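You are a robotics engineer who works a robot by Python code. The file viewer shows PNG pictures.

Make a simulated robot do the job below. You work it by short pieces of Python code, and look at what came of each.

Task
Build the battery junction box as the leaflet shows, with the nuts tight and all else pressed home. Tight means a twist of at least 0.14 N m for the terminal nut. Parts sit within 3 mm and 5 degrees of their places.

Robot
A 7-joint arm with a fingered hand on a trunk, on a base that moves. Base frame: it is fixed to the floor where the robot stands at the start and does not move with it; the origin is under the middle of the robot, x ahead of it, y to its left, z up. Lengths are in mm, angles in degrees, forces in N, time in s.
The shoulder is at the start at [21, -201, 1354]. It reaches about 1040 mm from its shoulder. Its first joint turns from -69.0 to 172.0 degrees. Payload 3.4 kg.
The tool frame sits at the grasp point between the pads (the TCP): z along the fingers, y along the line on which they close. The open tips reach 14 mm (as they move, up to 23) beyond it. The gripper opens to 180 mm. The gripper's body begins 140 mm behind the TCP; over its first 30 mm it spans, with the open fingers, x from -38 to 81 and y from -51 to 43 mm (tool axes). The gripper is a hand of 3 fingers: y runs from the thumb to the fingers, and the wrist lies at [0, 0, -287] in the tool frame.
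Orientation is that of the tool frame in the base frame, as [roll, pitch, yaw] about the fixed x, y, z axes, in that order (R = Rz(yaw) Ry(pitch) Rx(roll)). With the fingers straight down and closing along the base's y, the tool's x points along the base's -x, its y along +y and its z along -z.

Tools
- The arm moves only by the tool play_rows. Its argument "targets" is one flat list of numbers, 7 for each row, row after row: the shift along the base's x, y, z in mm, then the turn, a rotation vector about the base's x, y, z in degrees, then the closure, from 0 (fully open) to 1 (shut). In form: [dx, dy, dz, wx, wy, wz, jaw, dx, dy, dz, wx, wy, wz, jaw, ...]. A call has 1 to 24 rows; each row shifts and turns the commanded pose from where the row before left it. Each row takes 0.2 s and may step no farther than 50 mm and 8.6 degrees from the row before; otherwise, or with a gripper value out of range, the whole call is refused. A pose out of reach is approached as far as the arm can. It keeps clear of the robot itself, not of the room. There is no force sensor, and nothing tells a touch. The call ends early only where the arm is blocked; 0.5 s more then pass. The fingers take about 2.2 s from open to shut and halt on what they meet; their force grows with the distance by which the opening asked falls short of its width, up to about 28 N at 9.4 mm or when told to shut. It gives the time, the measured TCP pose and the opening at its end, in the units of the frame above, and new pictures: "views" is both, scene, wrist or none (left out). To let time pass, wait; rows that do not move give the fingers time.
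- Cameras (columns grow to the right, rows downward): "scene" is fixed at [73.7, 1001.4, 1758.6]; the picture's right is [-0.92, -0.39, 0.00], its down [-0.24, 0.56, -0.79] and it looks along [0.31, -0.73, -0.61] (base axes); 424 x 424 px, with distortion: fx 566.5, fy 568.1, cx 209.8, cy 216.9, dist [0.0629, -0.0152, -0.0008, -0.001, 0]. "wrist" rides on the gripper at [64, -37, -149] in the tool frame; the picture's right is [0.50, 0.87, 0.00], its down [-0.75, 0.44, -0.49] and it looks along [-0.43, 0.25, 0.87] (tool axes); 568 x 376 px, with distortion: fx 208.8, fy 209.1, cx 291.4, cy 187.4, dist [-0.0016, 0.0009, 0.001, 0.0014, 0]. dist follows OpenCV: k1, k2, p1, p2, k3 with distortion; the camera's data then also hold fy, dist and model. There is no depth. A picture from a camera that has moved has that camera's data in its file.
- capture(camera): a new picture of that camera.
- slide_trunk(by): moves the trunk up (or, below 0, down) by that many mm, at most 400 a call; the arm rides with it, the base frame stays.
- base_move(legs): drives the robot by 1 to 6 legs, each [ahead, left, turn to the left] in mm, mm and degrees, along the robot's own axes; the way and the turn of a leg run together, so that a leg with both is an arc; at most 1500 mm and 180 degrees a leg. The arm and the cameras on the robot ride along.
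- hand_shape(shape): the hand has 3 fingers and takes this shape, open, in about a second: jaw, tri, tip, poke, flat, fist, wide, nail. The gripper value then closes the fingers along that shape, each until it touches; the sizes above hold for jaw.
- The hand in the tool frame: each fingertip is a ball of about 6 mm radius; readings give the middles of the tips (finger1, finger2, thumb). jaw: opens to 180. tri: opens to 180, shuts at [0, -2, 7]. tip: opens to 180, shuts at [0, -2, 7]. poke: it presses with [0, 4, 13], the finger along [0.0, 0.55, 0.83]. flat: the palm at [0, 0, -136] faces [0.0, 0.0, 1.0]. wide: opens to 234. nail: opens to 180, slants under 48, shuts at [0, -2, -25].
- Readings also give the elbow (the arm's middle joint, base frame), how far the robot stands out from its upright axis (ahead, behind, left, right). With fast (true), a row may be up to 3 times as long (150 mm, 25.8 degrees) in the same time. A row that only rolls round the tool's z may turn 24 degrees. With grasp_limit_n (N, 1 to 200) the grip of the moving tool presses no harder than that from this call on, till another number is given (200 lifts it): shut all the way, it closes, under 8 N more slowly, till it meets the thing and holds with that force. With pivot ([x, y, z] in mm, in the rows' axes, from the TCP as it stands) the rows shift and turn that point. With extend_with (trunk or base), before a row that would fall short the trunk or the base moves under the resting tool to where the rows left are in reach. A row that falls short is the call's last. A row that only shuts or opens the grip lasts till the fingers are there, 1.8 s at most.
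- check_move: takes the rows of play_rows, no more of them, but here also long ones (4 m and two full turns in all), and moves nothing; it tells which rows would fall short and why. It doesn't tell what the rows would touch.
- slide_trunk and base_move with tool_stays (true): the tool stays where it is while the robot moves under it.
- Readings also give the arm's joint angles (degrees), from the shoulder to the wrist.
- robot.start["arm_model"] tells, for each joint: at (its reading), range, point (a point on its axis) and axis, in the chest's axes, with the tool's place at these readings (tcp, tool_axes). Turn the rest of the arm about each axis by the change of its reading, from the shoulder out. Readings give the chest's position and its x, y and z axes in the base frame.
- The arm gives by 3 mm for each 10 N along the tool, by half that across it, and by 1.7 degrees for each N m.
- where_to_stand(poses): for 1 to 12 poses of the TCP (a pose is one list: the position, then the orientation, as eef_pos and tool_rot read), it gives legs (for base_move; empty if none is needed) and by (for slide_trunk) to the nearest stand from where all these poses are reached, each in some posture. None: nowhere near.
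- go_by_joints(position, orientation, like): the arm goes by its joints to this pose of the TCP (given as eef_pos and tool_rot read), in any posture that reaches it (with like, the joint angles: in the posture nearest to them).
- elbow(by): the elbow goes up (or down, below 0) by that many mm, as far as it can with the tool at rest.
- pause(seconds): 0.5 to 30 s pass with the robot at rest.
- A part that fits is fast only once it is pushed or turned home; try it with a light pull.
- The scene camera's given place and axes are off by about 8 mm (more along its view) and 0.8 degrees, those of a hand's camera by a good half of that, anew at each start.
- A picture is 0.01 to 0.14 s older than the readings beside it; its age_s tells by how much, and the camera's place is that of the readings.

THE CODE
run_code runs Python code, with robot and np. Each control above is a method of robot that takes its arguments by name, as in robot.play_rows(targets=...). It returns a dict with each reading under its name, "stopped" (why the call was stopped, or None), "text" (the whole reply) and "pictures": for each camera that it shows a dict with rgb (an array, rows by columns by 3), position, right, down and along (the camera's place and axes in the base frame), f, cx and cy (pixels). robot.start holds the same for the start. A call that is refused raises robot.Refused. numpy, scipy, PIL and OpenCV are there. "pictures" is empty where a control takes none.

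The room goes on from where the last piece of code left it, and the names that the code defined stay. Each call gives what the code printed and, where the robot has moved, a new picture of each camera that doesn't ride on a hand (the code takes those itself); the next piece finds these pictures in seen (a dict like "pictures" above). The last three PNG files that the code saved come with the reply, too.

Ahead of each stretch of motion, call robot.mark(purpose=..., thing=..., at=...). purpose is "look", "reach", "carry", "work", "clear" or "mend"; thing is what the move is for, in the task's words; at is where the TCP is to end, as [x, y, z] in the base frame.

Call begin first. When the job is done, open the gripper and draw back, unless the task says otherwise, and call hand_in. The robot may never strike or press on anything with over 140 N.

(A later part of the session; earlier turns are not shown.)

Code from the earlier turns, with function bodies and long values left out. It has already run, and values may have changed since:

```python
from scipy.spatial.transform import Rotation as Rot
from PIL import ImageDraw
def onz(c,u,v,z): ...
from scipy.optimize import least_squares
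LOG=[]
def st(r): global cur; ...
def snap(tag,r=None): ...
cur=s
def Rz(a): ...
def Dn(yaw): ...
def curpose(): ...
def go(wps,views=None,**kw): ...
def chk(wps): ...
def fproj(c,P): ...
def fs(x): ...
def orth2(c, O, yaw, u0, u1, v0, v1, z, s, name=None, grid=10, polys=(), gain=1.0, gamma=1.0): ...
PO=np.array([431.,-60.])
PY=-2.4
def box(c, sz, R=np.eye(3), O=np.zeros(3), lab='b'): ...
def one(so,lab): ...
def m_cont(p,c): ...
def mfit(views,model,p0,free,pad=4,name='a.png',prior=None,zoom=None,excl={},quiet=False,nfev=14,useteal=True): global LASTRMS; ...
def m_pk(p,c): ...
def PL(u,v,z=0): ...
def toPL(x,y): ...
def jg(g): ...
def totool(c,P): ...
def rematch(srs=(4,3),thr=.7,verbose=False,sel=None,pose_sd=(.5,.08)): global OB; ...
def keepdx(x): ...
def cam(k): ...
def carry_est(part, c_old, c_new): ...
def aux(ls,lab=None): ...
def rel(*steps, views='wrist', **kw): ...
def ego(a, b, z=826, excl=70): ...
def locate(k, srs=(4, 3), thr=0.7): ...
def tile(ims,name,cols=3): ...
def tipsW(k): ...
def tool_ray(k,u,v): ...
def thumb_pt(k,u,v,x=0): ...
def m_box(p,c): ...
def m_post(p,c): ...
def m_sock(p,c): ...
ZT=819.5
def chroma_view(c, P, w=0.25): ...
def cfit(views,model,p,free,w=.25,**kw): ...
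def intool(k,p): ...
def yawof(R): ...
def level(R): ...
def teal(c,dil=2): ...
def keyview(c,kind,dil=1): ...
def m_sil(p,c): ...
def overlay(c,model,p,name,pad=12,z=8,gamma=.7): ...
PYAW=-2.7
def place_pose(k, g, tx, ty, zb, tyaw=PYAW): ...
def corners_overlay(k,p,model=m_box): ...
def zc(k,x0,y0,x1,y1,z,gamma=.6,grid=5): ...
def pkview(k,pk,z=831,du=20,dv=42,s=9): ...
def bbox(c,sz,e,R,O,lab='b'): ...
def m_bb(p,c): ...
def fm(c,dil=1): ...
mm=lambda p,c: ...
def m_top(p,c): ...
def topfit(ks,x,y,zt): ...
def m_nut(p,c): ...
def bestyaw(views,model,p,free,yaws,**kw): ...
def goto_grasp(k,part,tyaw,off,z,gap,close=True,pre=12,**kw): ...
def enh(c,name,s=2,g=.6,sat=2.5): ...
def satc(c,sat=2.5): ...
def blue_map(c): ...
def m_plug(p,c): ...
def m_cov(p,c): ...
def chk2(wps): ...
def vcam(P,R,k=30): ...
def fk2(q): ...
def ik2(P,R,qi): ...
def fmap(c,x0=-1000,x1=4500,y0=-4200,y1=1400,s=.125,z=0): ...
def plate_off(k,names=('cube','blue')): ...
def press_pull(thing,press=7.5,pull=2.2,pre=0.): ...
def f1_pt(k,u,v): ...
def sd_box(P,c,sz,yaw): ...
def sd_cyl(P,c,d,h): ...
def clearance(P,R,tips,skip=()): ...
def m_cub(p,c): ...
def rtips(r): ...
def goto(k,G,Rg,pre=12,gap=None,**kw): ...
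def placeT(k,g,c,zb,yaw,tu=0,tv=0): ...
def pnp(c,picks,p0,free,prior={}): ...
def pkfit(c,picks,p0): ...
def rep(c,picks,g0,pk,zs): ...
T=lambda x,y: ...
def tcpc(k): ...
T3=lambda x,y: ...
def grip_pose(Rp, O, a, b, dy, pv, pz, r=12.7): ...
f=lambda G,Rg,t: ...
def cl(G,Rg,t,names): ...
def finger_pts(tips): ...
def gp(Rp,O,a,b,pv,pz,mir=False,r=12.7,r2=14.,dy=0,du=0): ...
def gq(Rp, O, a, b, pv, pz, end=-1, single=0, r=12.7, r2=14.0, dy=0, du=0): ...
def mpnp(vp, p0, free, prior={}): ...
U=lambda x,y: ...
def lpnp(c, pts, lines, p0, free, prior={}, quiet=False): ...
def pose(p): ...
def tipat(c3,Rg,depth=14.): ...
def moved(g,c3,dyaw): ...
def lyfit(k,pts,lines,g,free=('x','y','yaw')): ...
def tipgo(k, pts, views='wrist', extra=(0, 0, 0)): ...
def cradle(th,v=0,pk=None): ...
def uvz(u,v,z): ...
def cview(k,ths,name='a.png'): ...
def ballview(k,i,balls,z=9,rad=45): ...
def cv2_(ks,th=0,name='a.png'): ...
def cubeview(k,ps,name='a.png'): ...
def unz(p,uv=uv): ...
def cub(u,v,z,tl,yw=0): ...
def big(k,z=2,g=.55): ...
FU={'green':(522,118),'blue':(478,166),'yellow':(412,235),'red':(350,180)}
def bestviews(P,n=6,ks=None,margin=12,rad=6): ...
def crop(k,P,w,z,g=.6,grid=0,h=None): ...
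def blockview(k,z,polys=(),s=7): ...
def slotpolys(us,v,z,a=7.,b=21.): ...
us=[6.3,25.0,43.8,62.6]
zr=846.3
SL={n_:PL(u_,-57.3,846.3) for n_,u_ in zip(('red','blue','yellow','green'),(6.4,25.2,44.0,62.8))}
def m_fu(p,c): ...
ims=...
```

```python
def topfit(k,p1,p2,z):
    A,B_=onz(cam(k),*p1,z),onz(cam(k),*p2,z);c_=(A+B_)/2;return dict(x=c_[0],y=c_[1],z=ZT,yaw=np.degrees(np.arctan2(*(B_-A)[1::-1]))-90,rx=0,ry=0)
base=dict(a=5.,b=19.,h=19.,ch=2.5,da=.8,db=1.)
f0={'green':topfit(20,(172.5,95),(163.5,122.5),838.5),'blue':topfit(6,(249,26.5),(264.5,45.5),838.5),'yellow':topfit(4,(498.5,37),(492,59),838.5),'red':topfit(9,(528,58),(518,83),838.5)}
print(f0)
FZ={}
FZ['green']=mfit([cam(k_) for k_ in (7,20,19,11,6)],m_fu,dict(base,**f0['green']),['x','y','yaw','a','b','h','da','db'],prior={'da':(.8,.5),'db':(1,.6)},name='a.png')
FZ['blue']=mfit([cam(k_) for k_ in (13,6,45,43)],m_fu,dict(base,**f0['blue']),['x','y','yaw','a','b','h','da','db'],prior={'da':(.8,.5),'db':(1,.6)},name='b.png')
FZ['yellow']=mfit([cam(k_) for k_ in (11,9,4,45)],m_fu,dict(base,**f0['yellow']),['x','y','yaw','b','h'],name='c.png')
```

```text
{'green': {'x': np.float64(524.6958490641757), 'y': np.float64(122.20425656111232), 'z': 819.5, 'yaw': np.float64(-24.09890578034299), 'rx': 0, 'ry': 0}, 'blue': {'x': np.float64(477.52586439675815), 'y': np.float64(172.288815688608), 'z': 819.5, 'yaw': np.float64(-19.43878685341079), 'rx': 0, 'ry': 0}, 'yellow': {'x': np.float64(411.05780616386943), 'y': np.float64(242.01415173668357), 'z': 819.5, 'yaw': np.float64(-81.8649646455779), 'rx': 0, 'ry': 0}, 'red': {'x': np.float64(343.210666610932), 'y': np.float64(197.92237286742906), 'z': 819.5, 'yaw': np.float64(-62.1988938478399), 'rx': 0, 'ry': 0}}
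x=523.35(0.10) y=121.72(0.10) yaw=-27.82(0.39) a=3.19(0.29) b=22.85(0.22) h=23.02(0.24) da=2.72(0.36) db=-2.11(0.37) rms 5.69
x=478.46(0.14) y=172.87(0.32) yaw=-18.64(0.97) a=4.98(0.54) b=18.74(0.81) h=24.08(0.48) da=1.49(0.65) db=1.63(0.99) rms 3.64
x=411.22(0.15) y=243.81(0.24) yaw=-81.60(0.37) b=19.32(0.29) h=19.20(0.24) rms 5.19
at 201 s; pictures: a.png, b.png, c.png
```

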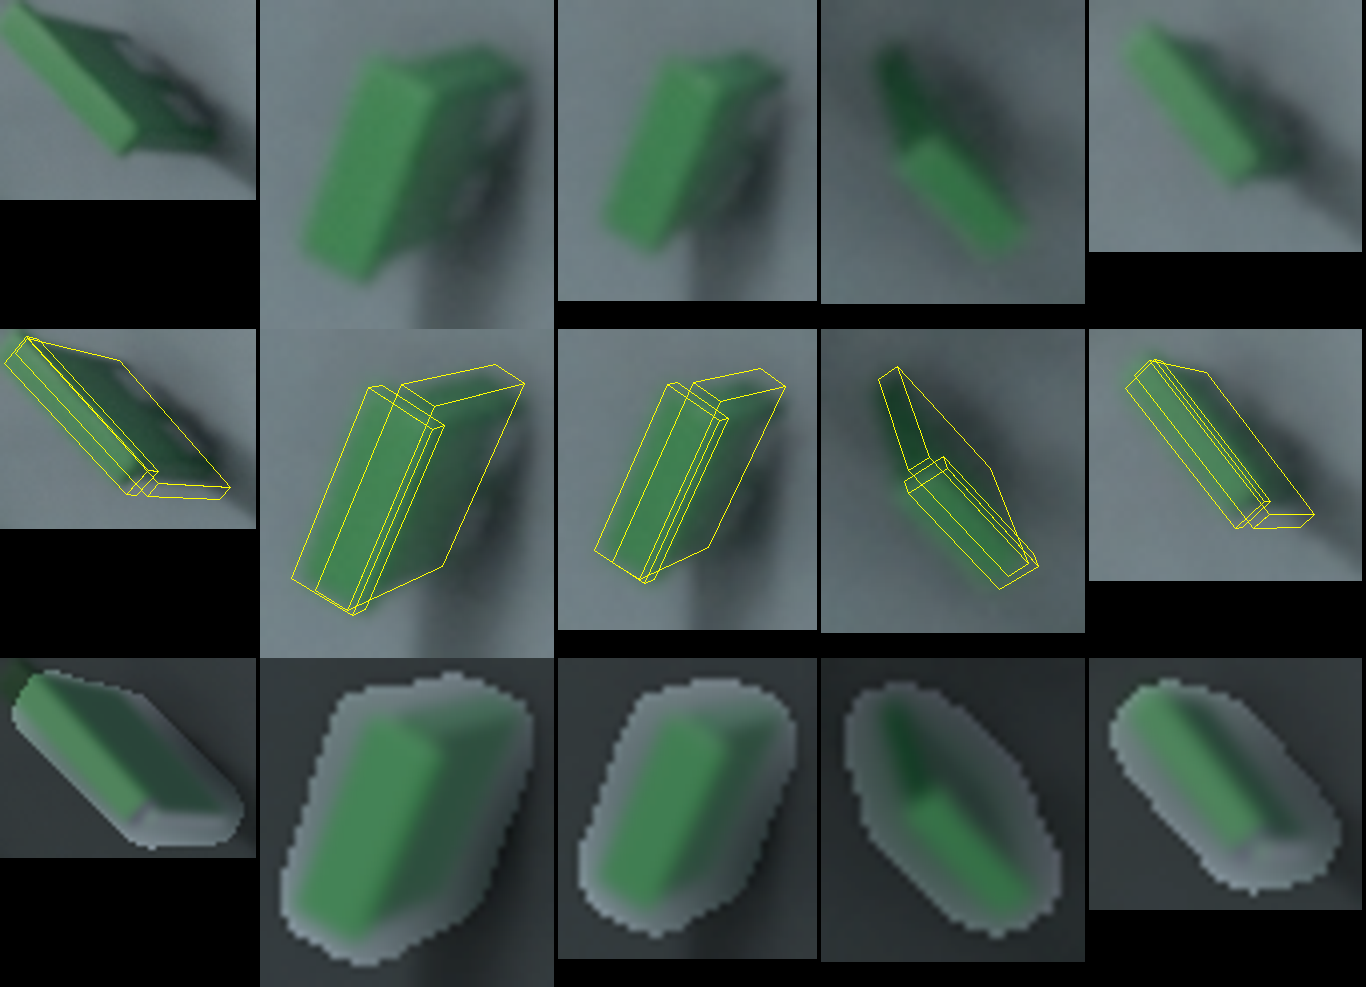

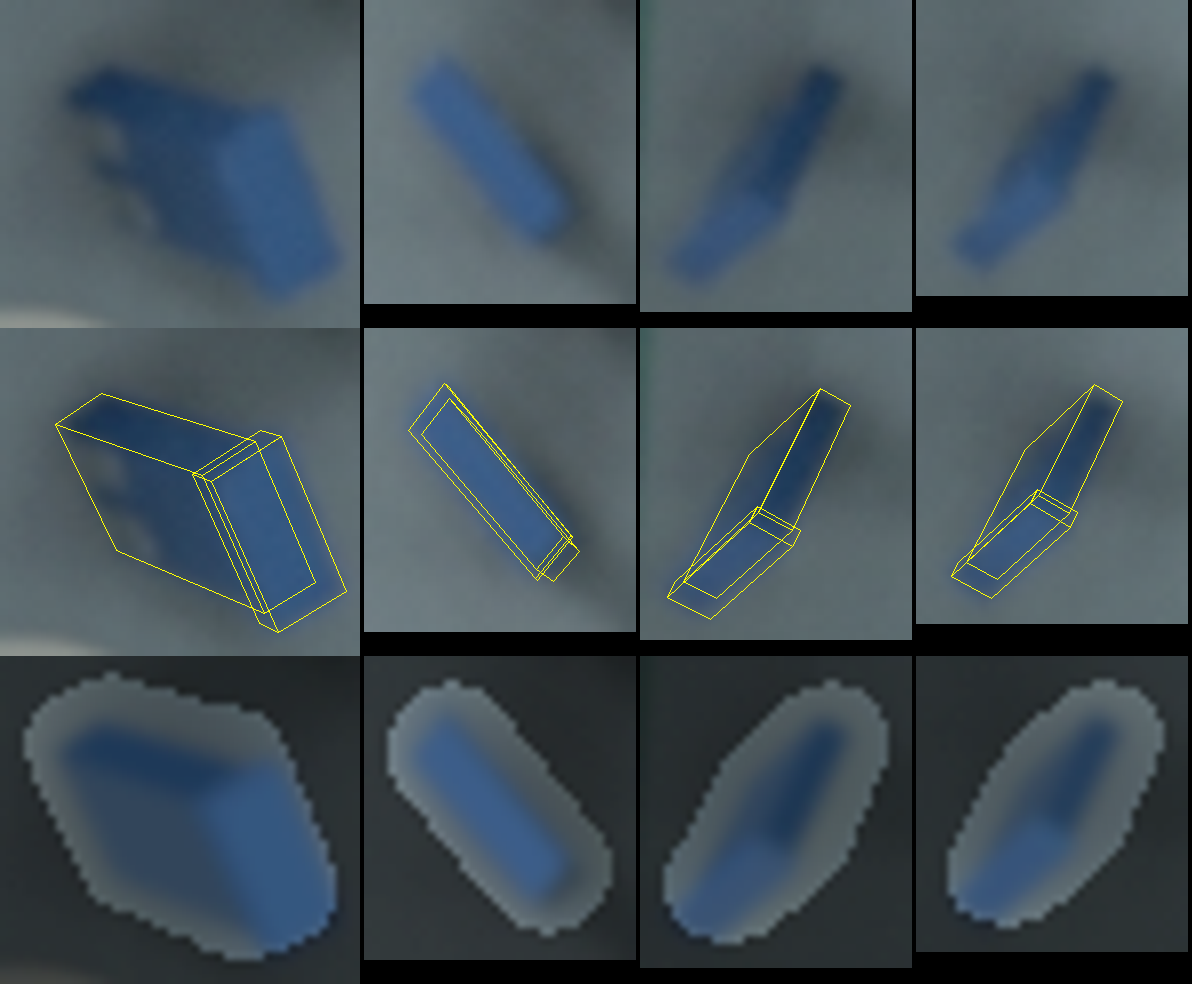

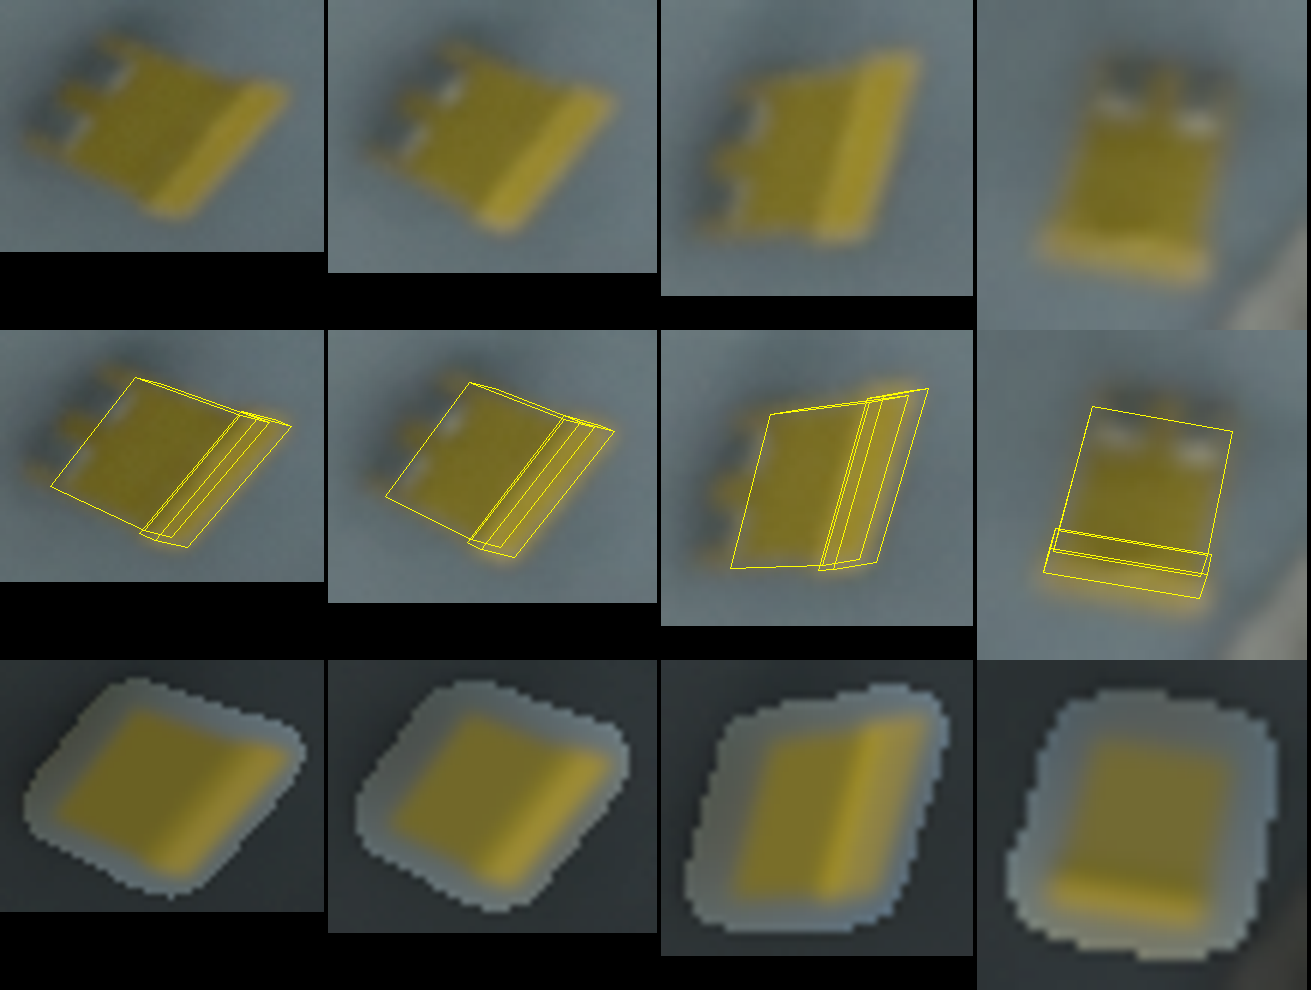

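```python
def m_fu(p,c):
    R,O=pose(p);a,b=p['a'],p['b'];hb=p.get('hb',6.3)
    so=[box((0,y_,0),(a,w_,hb),R,O,l_) for y_,w_,l_ in ((0,3.6,'b'),(b/2-.9,1.8,'b'),(-b/2+.9,1.8,'b'))]+[one(box((0,y_,0),(a,b/2-3.6,hb),R,O),'m') for y_ in (b/4,-b/4)]
    so.sort(key=lambda s_:-np.linalg.norm(s_['V'].mean(0)-c['position']))
    return so+[box((0,0,hb),(a,b,p['h']-p['ch']-hb),R,O,'b'),box((0,0,p['h']-p['ch']),(a+p['da'],b+p['db'],p['ch']),R,O,'c')]
base=dict(a=5.,b=19.,h=23.3,ch=2.5,da=1.,db=1.4)
FZ['green']=mfit([cam(k_) for k_ in (7,20,19,11,6)],m_fu,dict(FZ['green'],**base),['x','y','yaw','h','b','a'],name='a.png')
FZ['yellow']=mfit([cam(k_) for k_ in (11,9,4,45)],m_fu,dict(FZ['yellow'],y=240,**base),['x','y','yaw','h','b'],name='b.png')
FZ['blue']=mfit([cam(k_) for k_ in (13,6,45,43)],m_fu,dict(FZ['blue'],**base),['x','y','yaw','h'],name=None)
FZ['red']=mfit([cam(k_) for k_ in (11,9,20,36)],m_fu,dict(f0['red'],x=344,y=194,**base),['x','y','yaw','h','b'],name='c.png')
```

```text
x=522.29(0.06) y=121.30(0.07) yaw=-25.09(0.41) h=24.57(0.17) b=18.42(0.14) a=5.17(0.13) rms 5.57
x=411.45(0.10) y=238.29(0.20) yaw=-81.93(0.79) h=23.75(0.20) b=18.60(0.22) rms 4.10
x=478.43(0.12) y=172.90(0.27) yaw=-19.13(0.76) h=24.17(0.40) rms 3.41
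x=343.67(0.06) y=194.06(0.08) yaw=-64.47(0.42) h=22.70(0.12) b=19.03(0.09) rms 6.13
at 201 s; pictures: a.png, b.png, c.png
```

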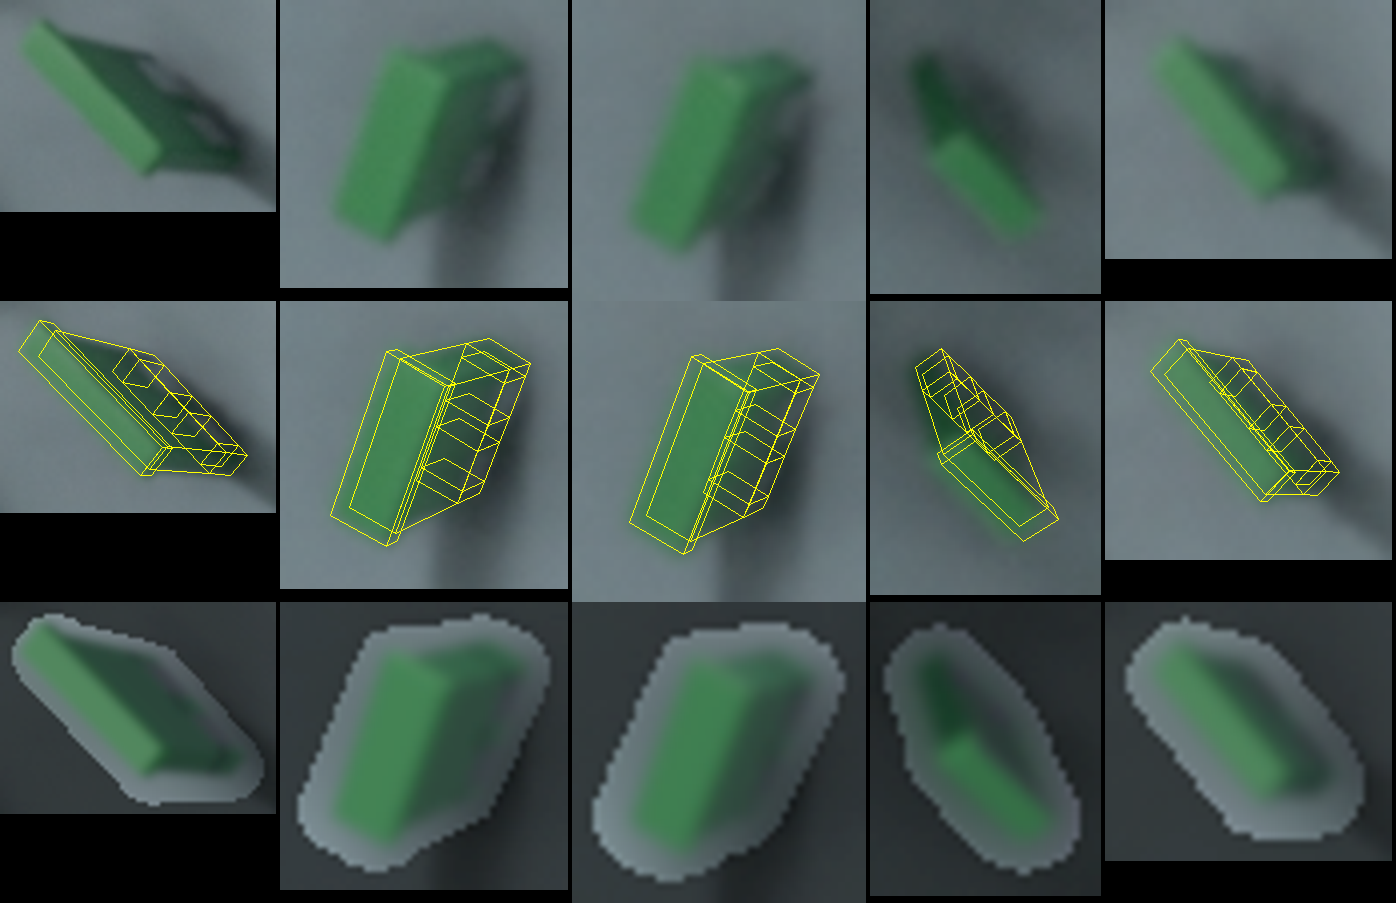

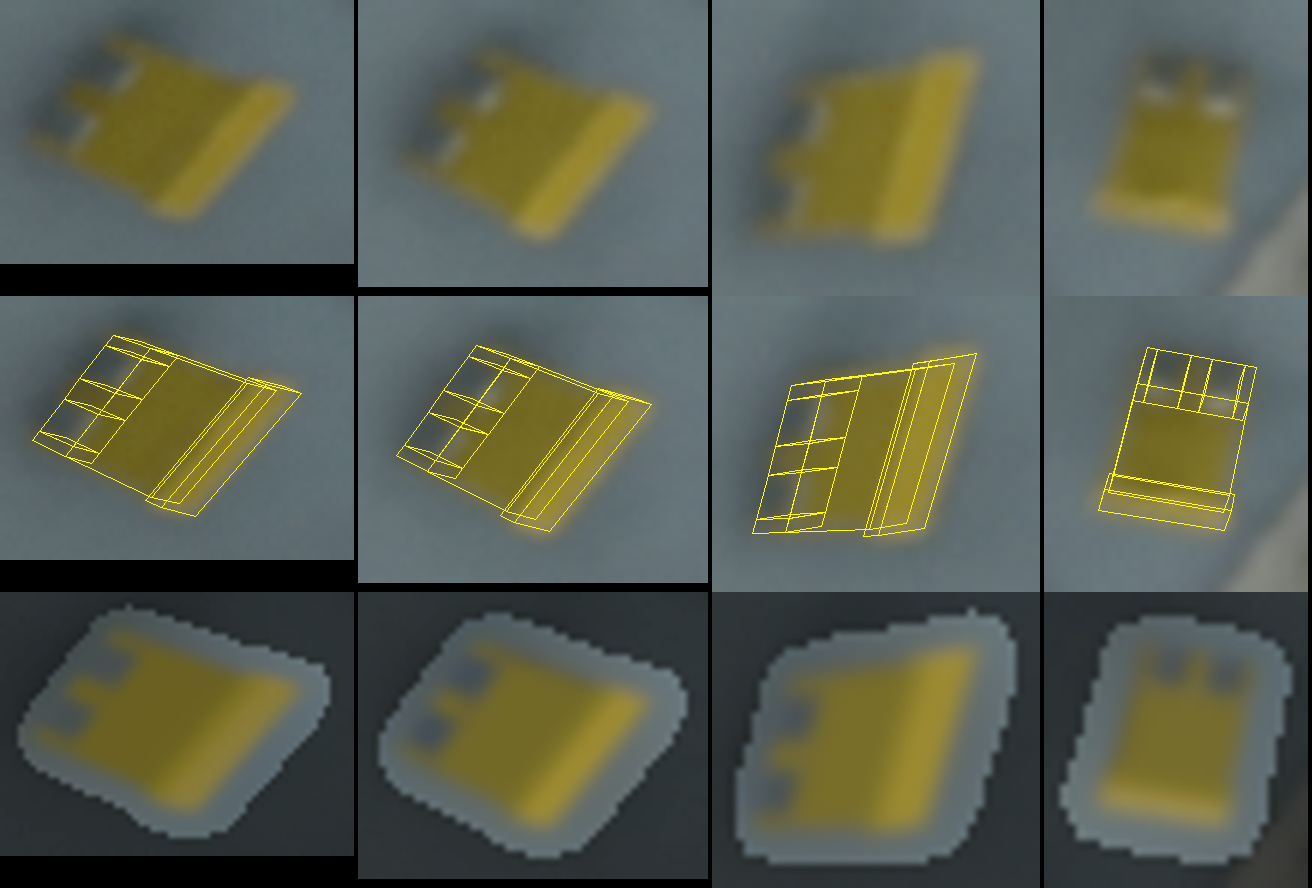

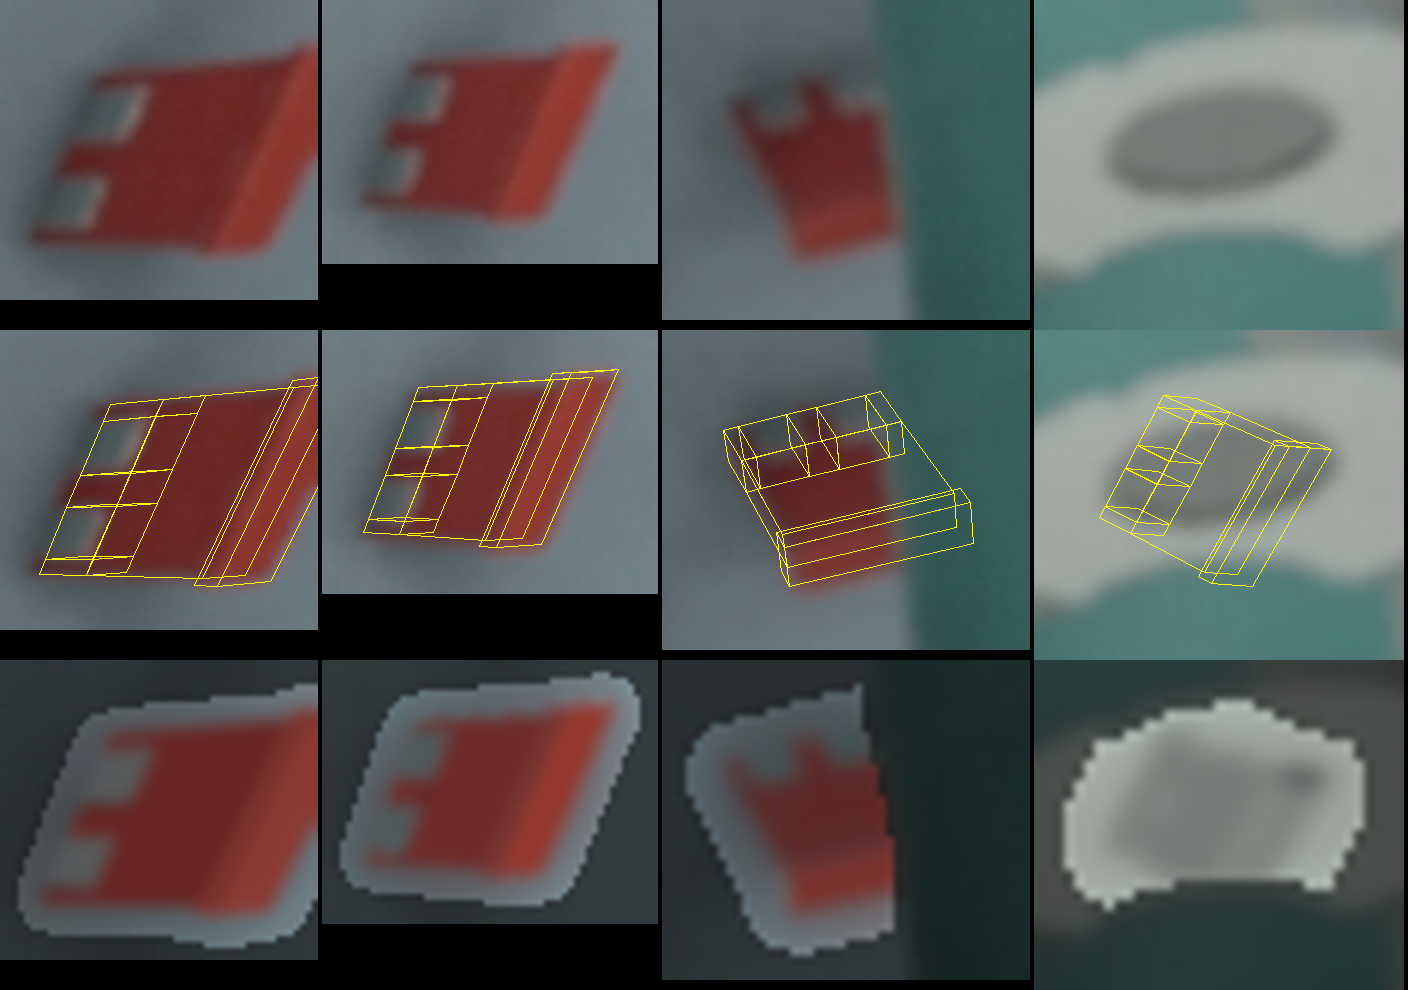

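```python
for n_ in FZ: FZ[n_].update(h=24.,b=18.8,a=5.)
from scipy.spatial.transform import Slerp
def slerp(R0,R1,t): return Rot.from_rotvec(Rot.from_matrix(R1@R0.T).as_rotvec()*t).as_matrix()@R0
g=FZ['green'];Rg=Dn(g['yaw']+270);G=np.array([g['x'],g['y'],910])-Rg@[0,-4,0]
p0,R0=curpose()
robot.mark(purpose='clear',thing='white cube',at=[414,-160,900])
go([(p0+[0,0,14],None,None,15),(p0+[0,5,48],slerp(R0,Rg,.12),None,40)])
robot.mark(purpose='reach',thing='green blade fuse',at=[float(G[0]),float(G[1]),846])
r=go([(np.array([450,-60,925]),slerp(R0,Rg,.45),None),(G,Rg,None)])
r=robot.hand_shape(shape='jaw');st(r);JAW=0.
snap('over green fuse');k=len(LOG)-1;locate(k)
FZ['green']=mfit([cam(k)],m_fu,FZ['green'],['x','y','yaw'],name='a.png')
big(k).save('b.png')
```

```text
t 206.1 pos [411.5, -159.9, 899.9] rot [-154.5, 0.3, -95.5] gap 0.0 stop None q [-30.6, 131.4, -27.9, 139.3, -1.1, -30.2, -47.8]
   tips [[13.4, 8.1, -46.6], [-13.5, 8.3, -46.1], [-0.1, 0.7, 6.6]]
t 208.2 pos [505.7, 87.6, 912.3] rot [-177.3, 0.8, -113.1] gap 0.0 stop None q [-66.2, 147.0, 48.5, 121.3, 89.3, -56.3, -74.3]
   tips [[13.4, 8.1, -46.6], [-13.5, 8.3, -46.1], [-0.1, 0.7, 6.6]]
t 209.1 pos [505.8, 87.6, 912.2] rot [-177.3, 0.8, -113.1] gap 176.9 stop None q [-66.2, 147.0, 48.4, 121.4, 89.1, -56.2, -74.3]
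   tips [[78.6, 46.5, 7.8], [-80.2, 46.1, 7.9], [0.4, -95.5, 7.5]]
pic 109 over green fuse [ 509.3   16.7 1062.5]
locate 109 [0.41, -0.74, 0.69, -0.18, -0.11, -0.02] tabL:1.0 bh2:0.3 slot1:0.3 lf1:0.5 lf8:0.1 fh1:0.3 strip2:0.4 stud2:4.0 orB2:0.6
x=522.63(0.32) y=122.51(0.49) yaw=-25.45(2.08) rms 3.35
at 209 s; pictures: scene, a.png, b.png
```

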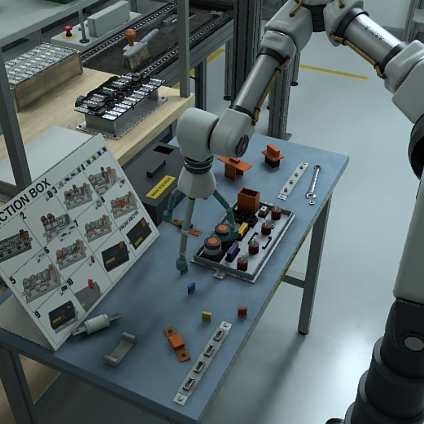

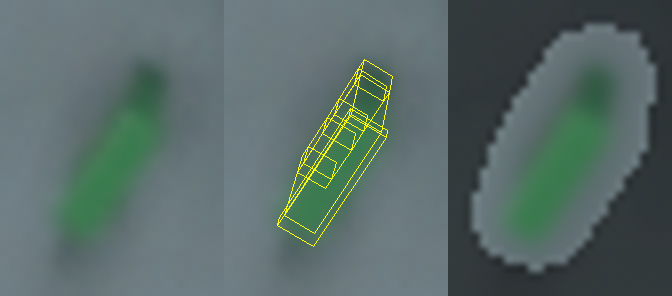

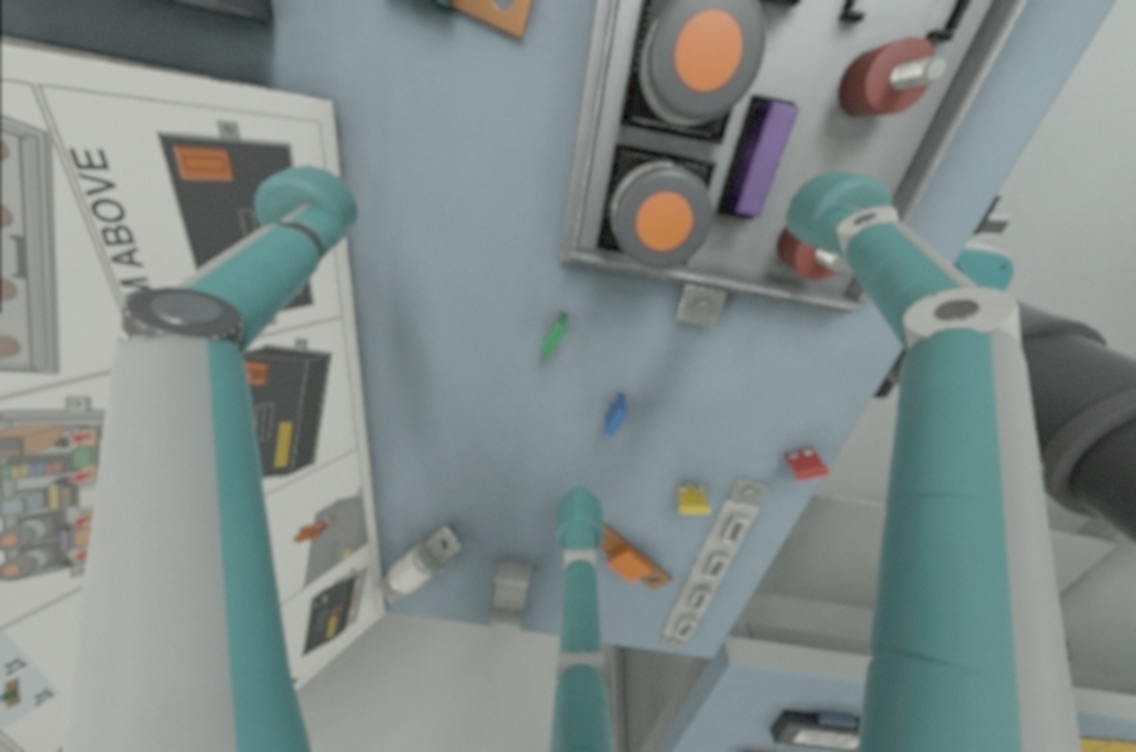

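```python
print(cur['text'])
am=robot.start['arm_model'];print(am)
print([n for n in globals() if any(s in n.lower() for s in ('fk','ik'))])
g=FZ['green'];Rg=Dn(g['yaw']+270);G=np.array([g['x'],g['y'],846])-Rg@[0,-4,0]
chk([(G,Rg,None)])
```

```text
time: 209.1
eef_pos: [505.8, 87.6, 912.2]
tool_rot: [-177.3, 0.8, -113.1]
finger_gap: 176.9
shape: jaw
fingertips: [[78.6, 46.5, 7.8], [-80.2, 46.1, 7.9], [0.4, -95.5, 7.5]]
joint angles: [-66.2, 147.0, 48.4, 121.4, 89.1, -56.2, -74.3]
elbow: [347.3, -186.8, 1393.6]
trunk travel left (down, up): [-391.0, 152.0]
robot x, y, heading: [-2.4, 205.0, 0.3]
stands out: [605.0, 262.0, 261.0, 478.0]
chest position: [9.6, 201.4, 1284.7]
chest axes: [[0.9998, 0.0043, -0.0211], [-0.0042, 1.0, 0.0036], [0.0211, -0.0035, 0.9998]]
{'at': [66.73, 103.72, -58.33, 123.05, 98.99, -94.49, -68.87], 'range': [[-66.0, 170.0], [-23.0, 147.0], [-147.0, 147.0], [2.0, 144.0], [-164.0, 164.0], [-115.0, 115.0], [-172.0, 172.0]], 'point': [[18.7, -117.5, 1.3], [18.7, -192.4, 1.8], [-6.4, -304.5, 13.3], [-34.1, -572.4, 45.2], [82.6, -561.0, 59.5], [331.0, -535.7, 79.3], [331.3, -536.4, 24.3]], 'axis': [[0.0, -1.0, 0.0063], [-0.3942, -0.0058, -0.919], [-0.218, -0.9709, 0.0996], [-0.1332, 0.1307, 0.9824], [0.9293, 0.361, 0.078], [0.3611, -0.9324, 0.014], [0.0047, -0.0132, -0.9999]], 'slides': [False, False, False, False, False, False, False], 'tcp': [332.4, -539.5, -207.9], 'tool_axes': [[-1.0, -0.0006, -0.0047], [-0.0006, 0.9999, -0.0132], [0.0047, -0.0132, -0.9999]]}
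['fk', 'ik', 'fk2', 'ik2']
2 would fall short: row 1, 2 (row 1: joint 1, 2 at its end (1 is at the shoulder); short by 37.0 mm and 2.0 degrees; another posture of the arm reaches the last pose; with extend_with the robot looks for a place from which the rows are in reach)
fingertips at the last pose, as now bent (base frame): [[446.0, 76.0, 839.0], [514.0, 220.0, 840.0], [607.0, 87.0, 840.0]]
at 209 s; pictures: scene
```

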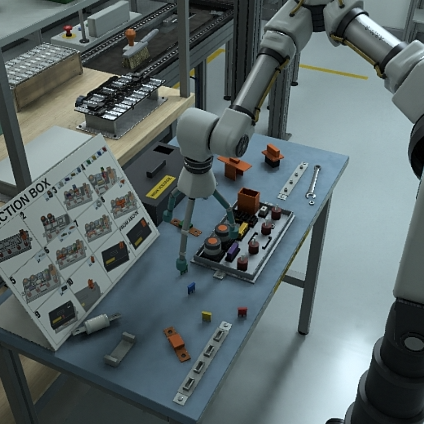

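```python
LIM=np.array(am['range'])
def family(P,R,q3s=range(-140,141,20),dz=0,seeds=((36,92,-85,135,14,-50,-60),(66,103,-58,123,99,-94,-68),(-30,130,-20,130,30,-40,-50))):
    out=[]
    for q3 in q3s:
        got=[]
        for s_ in seeds:
            def f(x):
                q_=np.r_[x[:2],q3,x[2:]];P_,R_,_=fk2(q_);return np.r_[P_+[0,0,dz]-P,200*Rot.from_matrix(R_@R.T).as_rotvec()]
            r_=least_squares(f,np.delete(np.array(s_,float),2),bounds=(np.delete(LIM[:,0],2),np.delete(LIM[:,1],2)))
            q_=np.r_[r_.x[:2],q3,r_.x[2:]]
            if r_.cost<2 and not any(abs(q_-g_).max()<3 for g_ in got): got.append(q_);out.append((q_,fk2(q_)[2][3]+[0,0,dz]))
    return out
for nm,P_,yw in (('green pick',(519,123,846),245),('green slot',(487,-120,865),267),('red slot',(431,-117,865),267),('red pick',(343,196,846),205),('yel pick',(411,242,846),188)):
    print(nm)
    for q_,e_ in family(np.array(P_,float),Dn(yw)): print('  ',q_.round().astype(int).tolist(),e_.round().tolist())
```

```text
green pick
   [111, 21, -140, 112, 94, -44, -74] [383.0, -108.0, 1386.0]
   [96, 32, -120, 112, 83, -63, -74] [370.0, -171.0, 1298.0]
   [80, 37, -100, 112, 75, -78, -77] [350.0, -194.0, 1216.0]
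   [82, 35, -100, 89, -97, 75, 82] [360.0, -182.0, 1230.0]
   [63, 36, -80, 111, 67, -91, -82] [325.0, -190.0, 1137.0]
   [47, 30, -60, 110, 56, -105, -89] [292.0, -156.0, 1056.0]
green slot
   [113, 60, -140, 119, 85, -58, -121] [237.0, -311.0, 1344.0]
   [98, 65, -120, 118, 81, -68, -123] [217.0, -328.0, 1292.0]
   [81, 68, -100, 118, 77, -75, -124] [203.0, -334.0, 1251.0]
   [65, 67, -80, 118, 74, -82, -126] [192.0, -333.0, 1212.0]
   [48, 64, -60, 118, 70, -89, -128] [182.0, -325.0, 1167.0]
   [33, 57, -40, 118, 64, -99, -132] [171.0, -303.0, 1108.0]
   [22, 41, -20, 116, 51, -115, -142] [165.0, -238.0, 1021.0]
   [-54, 133, 20, 119, 93, -42, -121] [271.0, -262.0, 1415.0]
   [111, -21, 140, 97, -109, -48, 123] [382.0, 131.0, 1384.0]
red slot
   [113, 68, -140, 128, 78, -62, -117] [193.0, -338.0, 1326.0]
   [97, 72, -120, 128, 75, -70, -118] [176.0, -348.0, 1284.0]
   [79, 74, -100, 128, 74, -75, -120] [164.0, -351.0, 1252.0]
   [61, 73, -80, 128, 72, -80, -121] [155.0, -350.0, 1221.0]
   [44, 71, -60, 128, 70, -86, -123] [144.0, -346.0, 1186.0]
   [27, 65, -40, 128, 66, -95, -126] [132.0, -332.0, 1136.0]
   [15, 51, -20, 127, 57, -110, -134] [119.0, -281.0, 1047.0]
   [-46, 147, 0, 129, 88, -22, -110] [288.0, -199.0, 1483.0]
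   [-53, 123, 20, 129, 81, -49, -114] [224.0, -307.0, 1391.0]
   [112, -23, 140, 107, -101, -46, 113] [376.0, 140.0, 1394.0]
red pick
   [111, 14, -140, 136, 69, -46, 7] [394.0, -63.0, 1390.0]
   [91, 28, -120, 136, 67, -70, -2] [383.0, -144.0, 1268.0]
   [96, 23, -120, 115, -98, 63, 158] [395.0, -115.0, 1301.0]
   [70, 33, -100, 136, 62, -88, -9] [346.0, -171.0, 1159.0]
   [49, 31, -80, 135, 55, -105, -18] [292.0, -160.0, 1059.0]
yel pick
   [115, 4, -140, 123, 86, -37, 12] [392.0, 7.0, 1416.0]
   [95, 19, -120, 123, 77, -64, 8] [403.0, -88.0, 1297.0]
   [97, 16, -120, 100, -90, 61, 165] [406.0, -70.0, 1306.0]
   [76, 25, -100, 122, 69, -84, 2] [378.0, -121.0, 1183.0]
   [56, 23, -80, 121, 59, -102, -6] [331.0, -112.0, 1077.0]
at 209 s; pictures: none, as the robot has not moved
```

```python
qa,e=ik2((450,0,1000),Dn(250),cur['joint angles']);print(qa.round(),e)
for Pb in ((500,110,990),):
    qb,e=ik2(Pb,Dn(245),[90,35,-112,112,80,-70,-75]);print(qb.round(),e)
    for t in np.linspace(0,1,11):
        P_,R_,pts=fk2(qa+(qb-qa)*t);print(round(t,1),P_.round(),R_[:,2].round(2),pts[3].round())
chk([(np.array([450,0,1000.]),Dn(250),None)])
```

```text
[-47. 132.  41. 132. 101. -62. -90.] 0.003801465282525928
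[  99.   41. -100.  121.   92.  -83.  -76.] 0.0014893063109871721
0.0 [ 450.   -0. 1000.] [ 0. -0. -1.] [ 249. -262. 1451.]
0.1 [ 460. -101. 1027.] [ 0.1 -0.  -1. ] [ 176. -305. 1455.]
0.2 [ 448. -169. 1032.] [ 0.1  0.  -1. ] [ 112. -340. 1429.]
0.3 [ 433. -195. 1016.] [ 0.1  0.1 -1. ] [  70. -363. 1380.]
0.4 [ 428. -182.  989.] [ 0.1  0.2 -1. ] [  56. -374. 1320.]
0.5 [ 436. -134.  964.] [ 0.1  0.3 -0.9] [  73. -374. 1262.]
0.6 [451. -66. 950.] [ 0.   0.4 -0.9] [ 116. -361. 1220.]
0.7 [465.   6. 950.] [-0.   0.4 -0.9] [ 176. -338. 1202.]
0.8 [474.  68. 959.] [-0.1  0.4 -0.9] [ 242. -305. 1214.]
0.9 [483. 105. 971.] [-0.1  0.2 -1. ] [ 300. -265. 1256.]
1.0 [500. 110. 990.] [ 0. -0. -1.] [ 339. -219. 1321.]
4 every row is in reach
fingertips at the last pose, as now bent (base frame): [[382.0, -55.0, 993.0], [436.0, 94.0, 993.0], [541.0, -29.0, 994.0]]
at 209 s; pictures: scene
```

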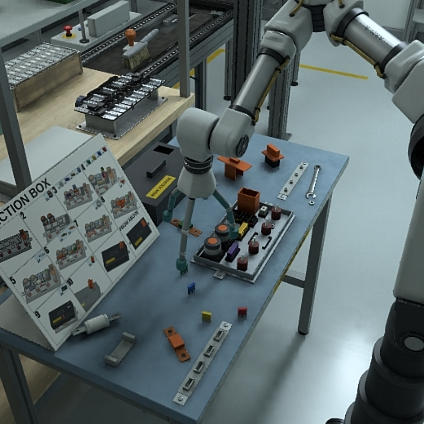

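```python
robot.mark(purpose='mend',thing='green blade fuse',at=[505,115,985])
r=go([(np.array([470,10,995.]),Dn(249),jg(90),30)])
try:
    r=robot.go_by_joints(position=[505,115,985],orientation=[180,0,-115],like=[95,36,-105,116,86,-78,-76]);st(r)
except robot.Refused as e: print('refused',e)
print(cur['text'])
```

```text
t 210.8 pos [472.1, 11.7, 996.7] rot [179.9, 0.2, -111.1] gap 95.1 stop None q [-53.9, 133.5, 48.8, 127.9, 100.9, -65.1, -88.3]
   tips [[46.4, 27.6, 7.5], [-49.0, 27.0, 6.6], [0.0, -53.4, 6.4]]
t 217.0 pos [505.6, 116.3, 985.8] rot [179.9, 0.3, -115.1] gap 91.5 stop None q [97.1, 39.1, -98.9, 119.4, 91.5, -83.3, -74.7]
   tips [[44.1, 26.3, 6.7], [-44.8, 25.7, 6.6], [-0.8, -51.5, 7.4]]
time: 217.0
eef_pos: [505.6, 116.3, 985.8]
tool_rot: [179.9, 0.3, -115.1]
finger_gap: 91.5
shape: jaw
fingertips: [[44.1, 26.3, 6.7], [-44.8, 25.7, 6.6], [-0.8, -51.5, 7.4]]
joint angles: [97.1, 39.1, -98.9, 119.4, 91.5, -83.3, -74.7]
elbow: [343.9, -213.4, 1313.4]
trunk travel left (down, up): [-391.0, 152.0]
robot x, y, heading: [-2.3, 205.0, 0.3]
stands out: [587.0, 262.0, 261.0, 495.0]
chest position: [7.8, 201.2, 1285.7]
chest axes: [[0.9998, 0.0043, -0.0201], [-0.0042, 1.0, 0.0035], [0.0201, -0.0034, 0.9998]]
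at 217 s; pictures: scene
```

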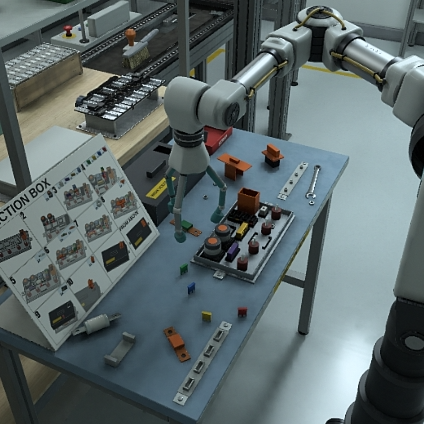

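```python
g=FZ['green'];Rg=Dn(g['yaw']+270);G=np.array([g['x'],g['y'],858])-Rg@[0,-4,0]
robot.mark(purpose='reach',thing='green blade fuse',at=[float(G[0]),float(G[1]),845])
r=go([(G+[0,0,25],Rg,jg(34),36),(G,Rg,jg(28),14)],views='wrist',grasp_limit_n=8)
snap('above green',r);k=len(LOG)-1;locate(k)
FZ['green']=mfit([cam(k)],m_fu,FZ['green'],['x','y','yaw'],name='a.png')
def intool(k,p,h=0):
    P_,R_=tcpc(k);Rp,O=pose(p);return R_.T@(O+Rp@[0,0,h]-P_)
print(tcpc(k)[0],intool(k,FZ['green'],24))
zc(k,230,110,350,230,7,.6,0).save('b.png')
```

```text
t 218.5 pos [519.2, 123.3, 856.8] rot [-179.8, -0.1, -115.1] gap 31.5 stop None q [86.8, 35.0, -106.3, 112.6, 78.9, -74.5, -75.0]
   tips [[16.3, 9.6, 5.6], [-16.4, 10.6, 5.9], [-0.1, -20.1, 6.6]]
pic 110 above green [ 525.9   49.7 1006.6]
locate 110 [0.38, 0.06, -0.7, -0.05, 0.02, -0.07] bh1:0.3 slot1:0.2 fh1:0.7 stud1:2.5 orB2:0.4 cornerLF:0.9 cornerLN:0.3
x=522.94(0.24) y=122.22(0.40) yaw=-25.79(1.50) rms 4.37
[519.6 122.5 857.5] [-1.2 -3.1 14. ]
at 219 s; pictures: scene, a.png, b.png
```

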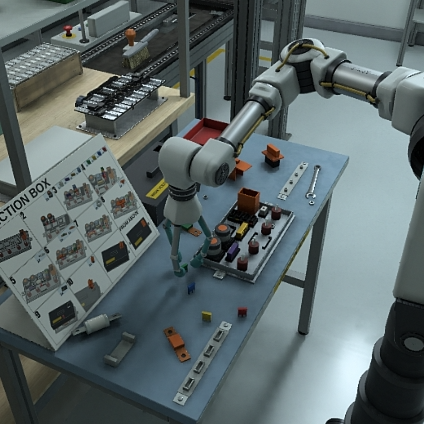

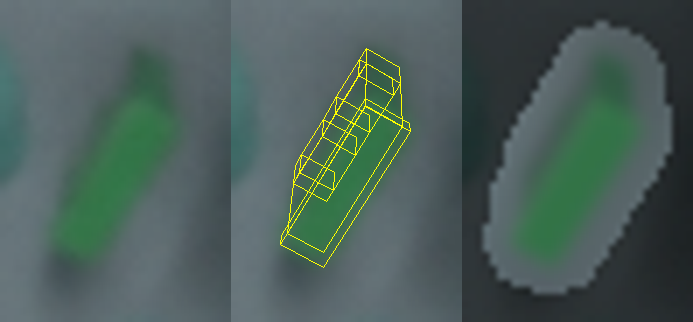

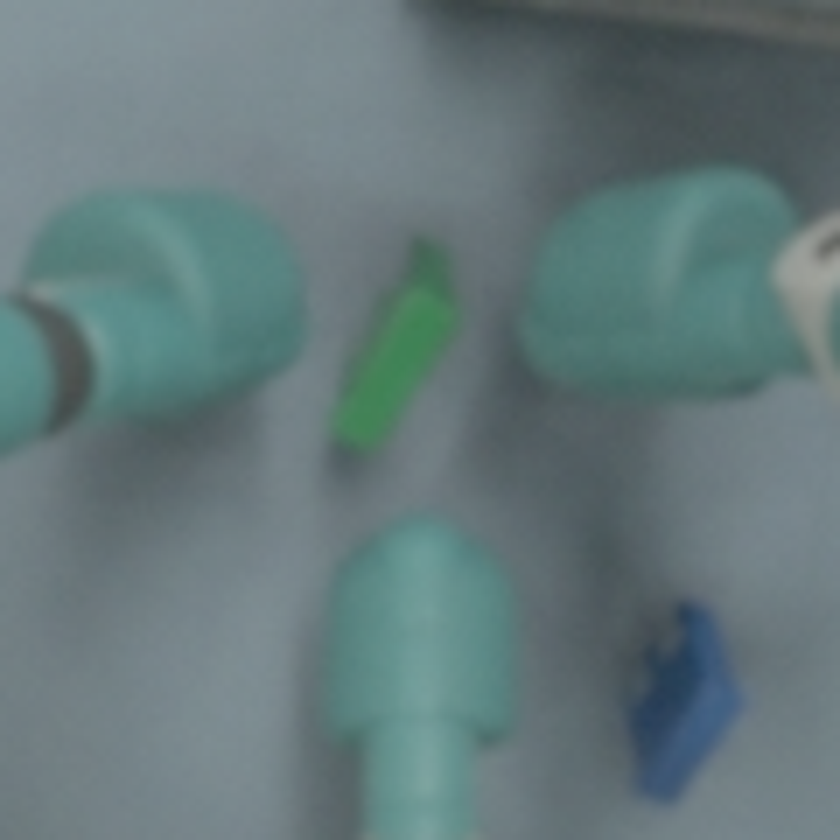

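```python
def grip_fuse(k,g,depth=5.5,gap=7,y0=-4.):
    P_,R_=tcpc(k);yw=g['yaw']+270;Rg=Dn(yw);G=np.array([g['x'],g['y'],ZT+24-depth+6.5])-Rg@[0,y0,0];d=G-P_;w=Rot.from_matrix(Rg@R_.T).as_rotvec(degrees=True);print('d',d,'w',w)
    return rel((d[0],d[1],d[2]*.5,w,None,1),(0,0,d[2]*.5,0,jg(24),1),(0,0,0,0,jg(gap),4),(0,0,0),grasp_limit_n=8)
r=grip_fuse(k,FZ['green']);snap('green gripped',r);k=len(LOG)-1;locate(k)
gh=mfit([cam(k)],m_fu,FZ['green'],['x','y','yaw','rx','ry'],prior={'rx':(0,2),'ry':(0,3)},name='a.png')
print(tcpc(k)[0],intool(k,gh,24),intool(k,gh,0))
zc(k,250,130,330,210,10,.6,0).save('b.png')
```

```text
d [ -0.2   1.5 -13. ] w [ 0.1  0.1 -0.8]
t 221.0 pos [517.8, 124.0, 843.2] rot [180.0, -0.3, -116.1] gap 11.4 stop None q [85.4, 34.5, -106.7, 111.7, 77.8, -73.7, -74.0]
   tips [[5.3, 4.4, 5.1], [-5.5, 3.6, 5.3], [-0.3, -9.6, 6.4]]
pic 111 green gripped [524.3  50.4 993.1]
locate 111 [1.57, 0.47, 0.12, -0.14, -0.24, -0.05] tabL:0.8 bh1:0.2 slot1:0.2 lf1:0.1 fh1:0.8 cornerLF:0.5 cornerLN:0.2
x=519.72(0.88) y=123.05(0.91) yaw=-28.86(4.17) rx=-0.06(1.55) ry=0.43(2.42) rms 2.41
[518.  124.  843.5] [ 0.1 -2.1  0. ] [ 0.1 -1.9 24. ]
at 221 s; pictures: scene, a.png, b.png
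```

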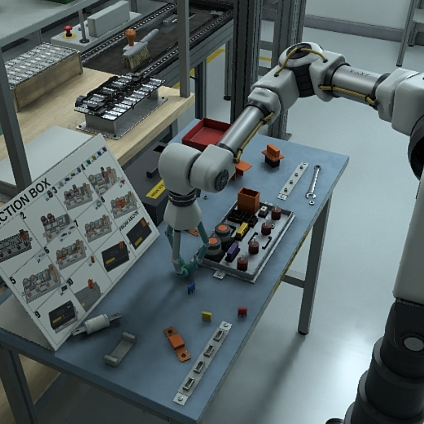

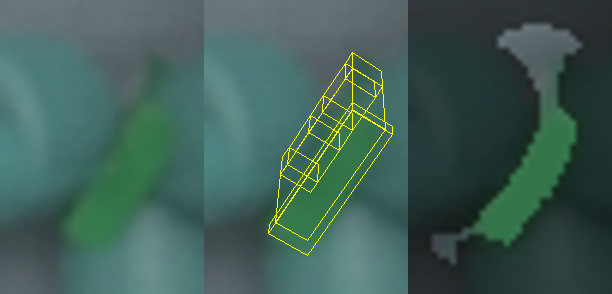

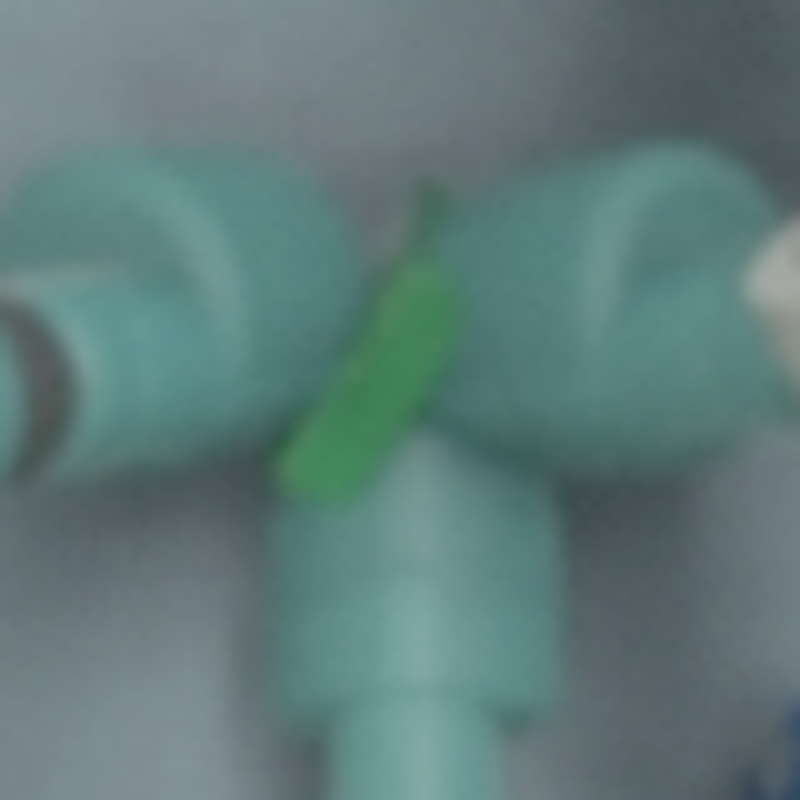

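```python
kg=k
def carry_fuse(k,gh,name,hover=4.,zt=912):
    S=SL[name];G,Rg=place_pose(k,gh,S[0],S[1],S[2]+hover,PYAW);P_,R_=tcpc(k);p0,R0=curpose();off=p0-P_
    robot.mark(purpose='carry',thing=name+' blade fuse',at=[float(G[0]),float(G[1]),float(G[2]-hover-8)])
    d=G-P_;d[2]=0;u_=d/np.linalg.norm(d)
    return go([(P_+[0,0,14],None,None,14),(np.r_[(P_+u_*25)[:2],zt-12],slerp(R0,Rg,.1),None,45),(np.r_[(P_+u_*65)[:2],zt],slerp(R0,Rg,.3),None,45),(np.r_[(G-u_*30)[:2],zt],Rg,None,45),(G+[0,0,14],Rg,None,40),(G,Rg,None,8),(G,Rg,None)],views='wrist')
gh['rx']=gh['ry']=0;gh['yaw']=-27.
r=carry_fuse(k,gh,'green');snap('green over slot',r);k=len(LOG)-1;locate(k)
g2=carry_est(gh,cam(kg),cam(k));print({a:round(float(g2[a]),1) for a in ('x','y','z','yaw','rx','ry')},SL['green'])
def slotview(k,name,g=None,file='a.png',gam=.45):
    c=cam(k);S=SL[name];x,y=fproj(c,np.array([S+[0,0,6]]))[0].round().astype(int);x0,y0=x-40,y-50;z=8
    I=zc(k,x0,y0,x0+80,y0+90,z,gam,0);J=I.copy();d=ImageDraw.Draw(J);pp=lambda V:[tuple(w) for w in (fproj(c,np.array(V))-[x0-.5,y0-.5])*z]
    for S in SL.values():
        for a,b in ((6.7,20.6),(11.5,25.4)): d.line(pp([S+Rz(PYAW)@[i*a/2,j*b/2,0] for i,j in ((1,1),(1,-1),(-1,-1),(-1,1),(1,1))]),fill=(0,255,255))
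    if g:
        Rp,O=pose(g)
        for a,b,h,col in ((5,18.8,0,(255,0,0)),(6,20.2,24,(255,255,0))): d.line(pp([O+Rp@[i*a/2,j*b/2,h] for i,j in ((1,1),(1,-1),(-1,-1),(-1,1),(1,1))]),fill=col)
    tile([I,J],file,2);return x0,y0,z
slotview(k,'green',g2);zc(k,200,60,380,230,6,.45,0).save('b.png')
```

```text
t 224.2 pos [489.7, -119.7, 877.2] rot [179.9, 0.0, -92.0] gap 10.3 stop None q [88.3, 65.8, -107.0, 118.6, 79.2, -73.9, -123.2]
   tips [[5.0, 3.1, 4.3], [-5.1, 3.5, 4.9], [-0.2, -10.4, 6.1]]
pic 112 green over slot [ 523.7 -184.5 1026.1]
locate 112 [0.26, -1.63, -0.26, -0.03, -0.31, 0.03] tabR:0.3 hole2:0.4 bh1:0.2 lf0:0.2 lf1:0.3 pc0:0.2 pc1:0.2 pc2:0.5 stud2:0.9 orB2:0.2
{'x': 492.0, 'y': -121.4, 'z': 851.7, 'yaw': -2.9, 'rx': -0.1, 'ry': -0.0} [ 491.3 -119.9  846.3]
at 224 s; pictures: scene, a.png, b.png
```

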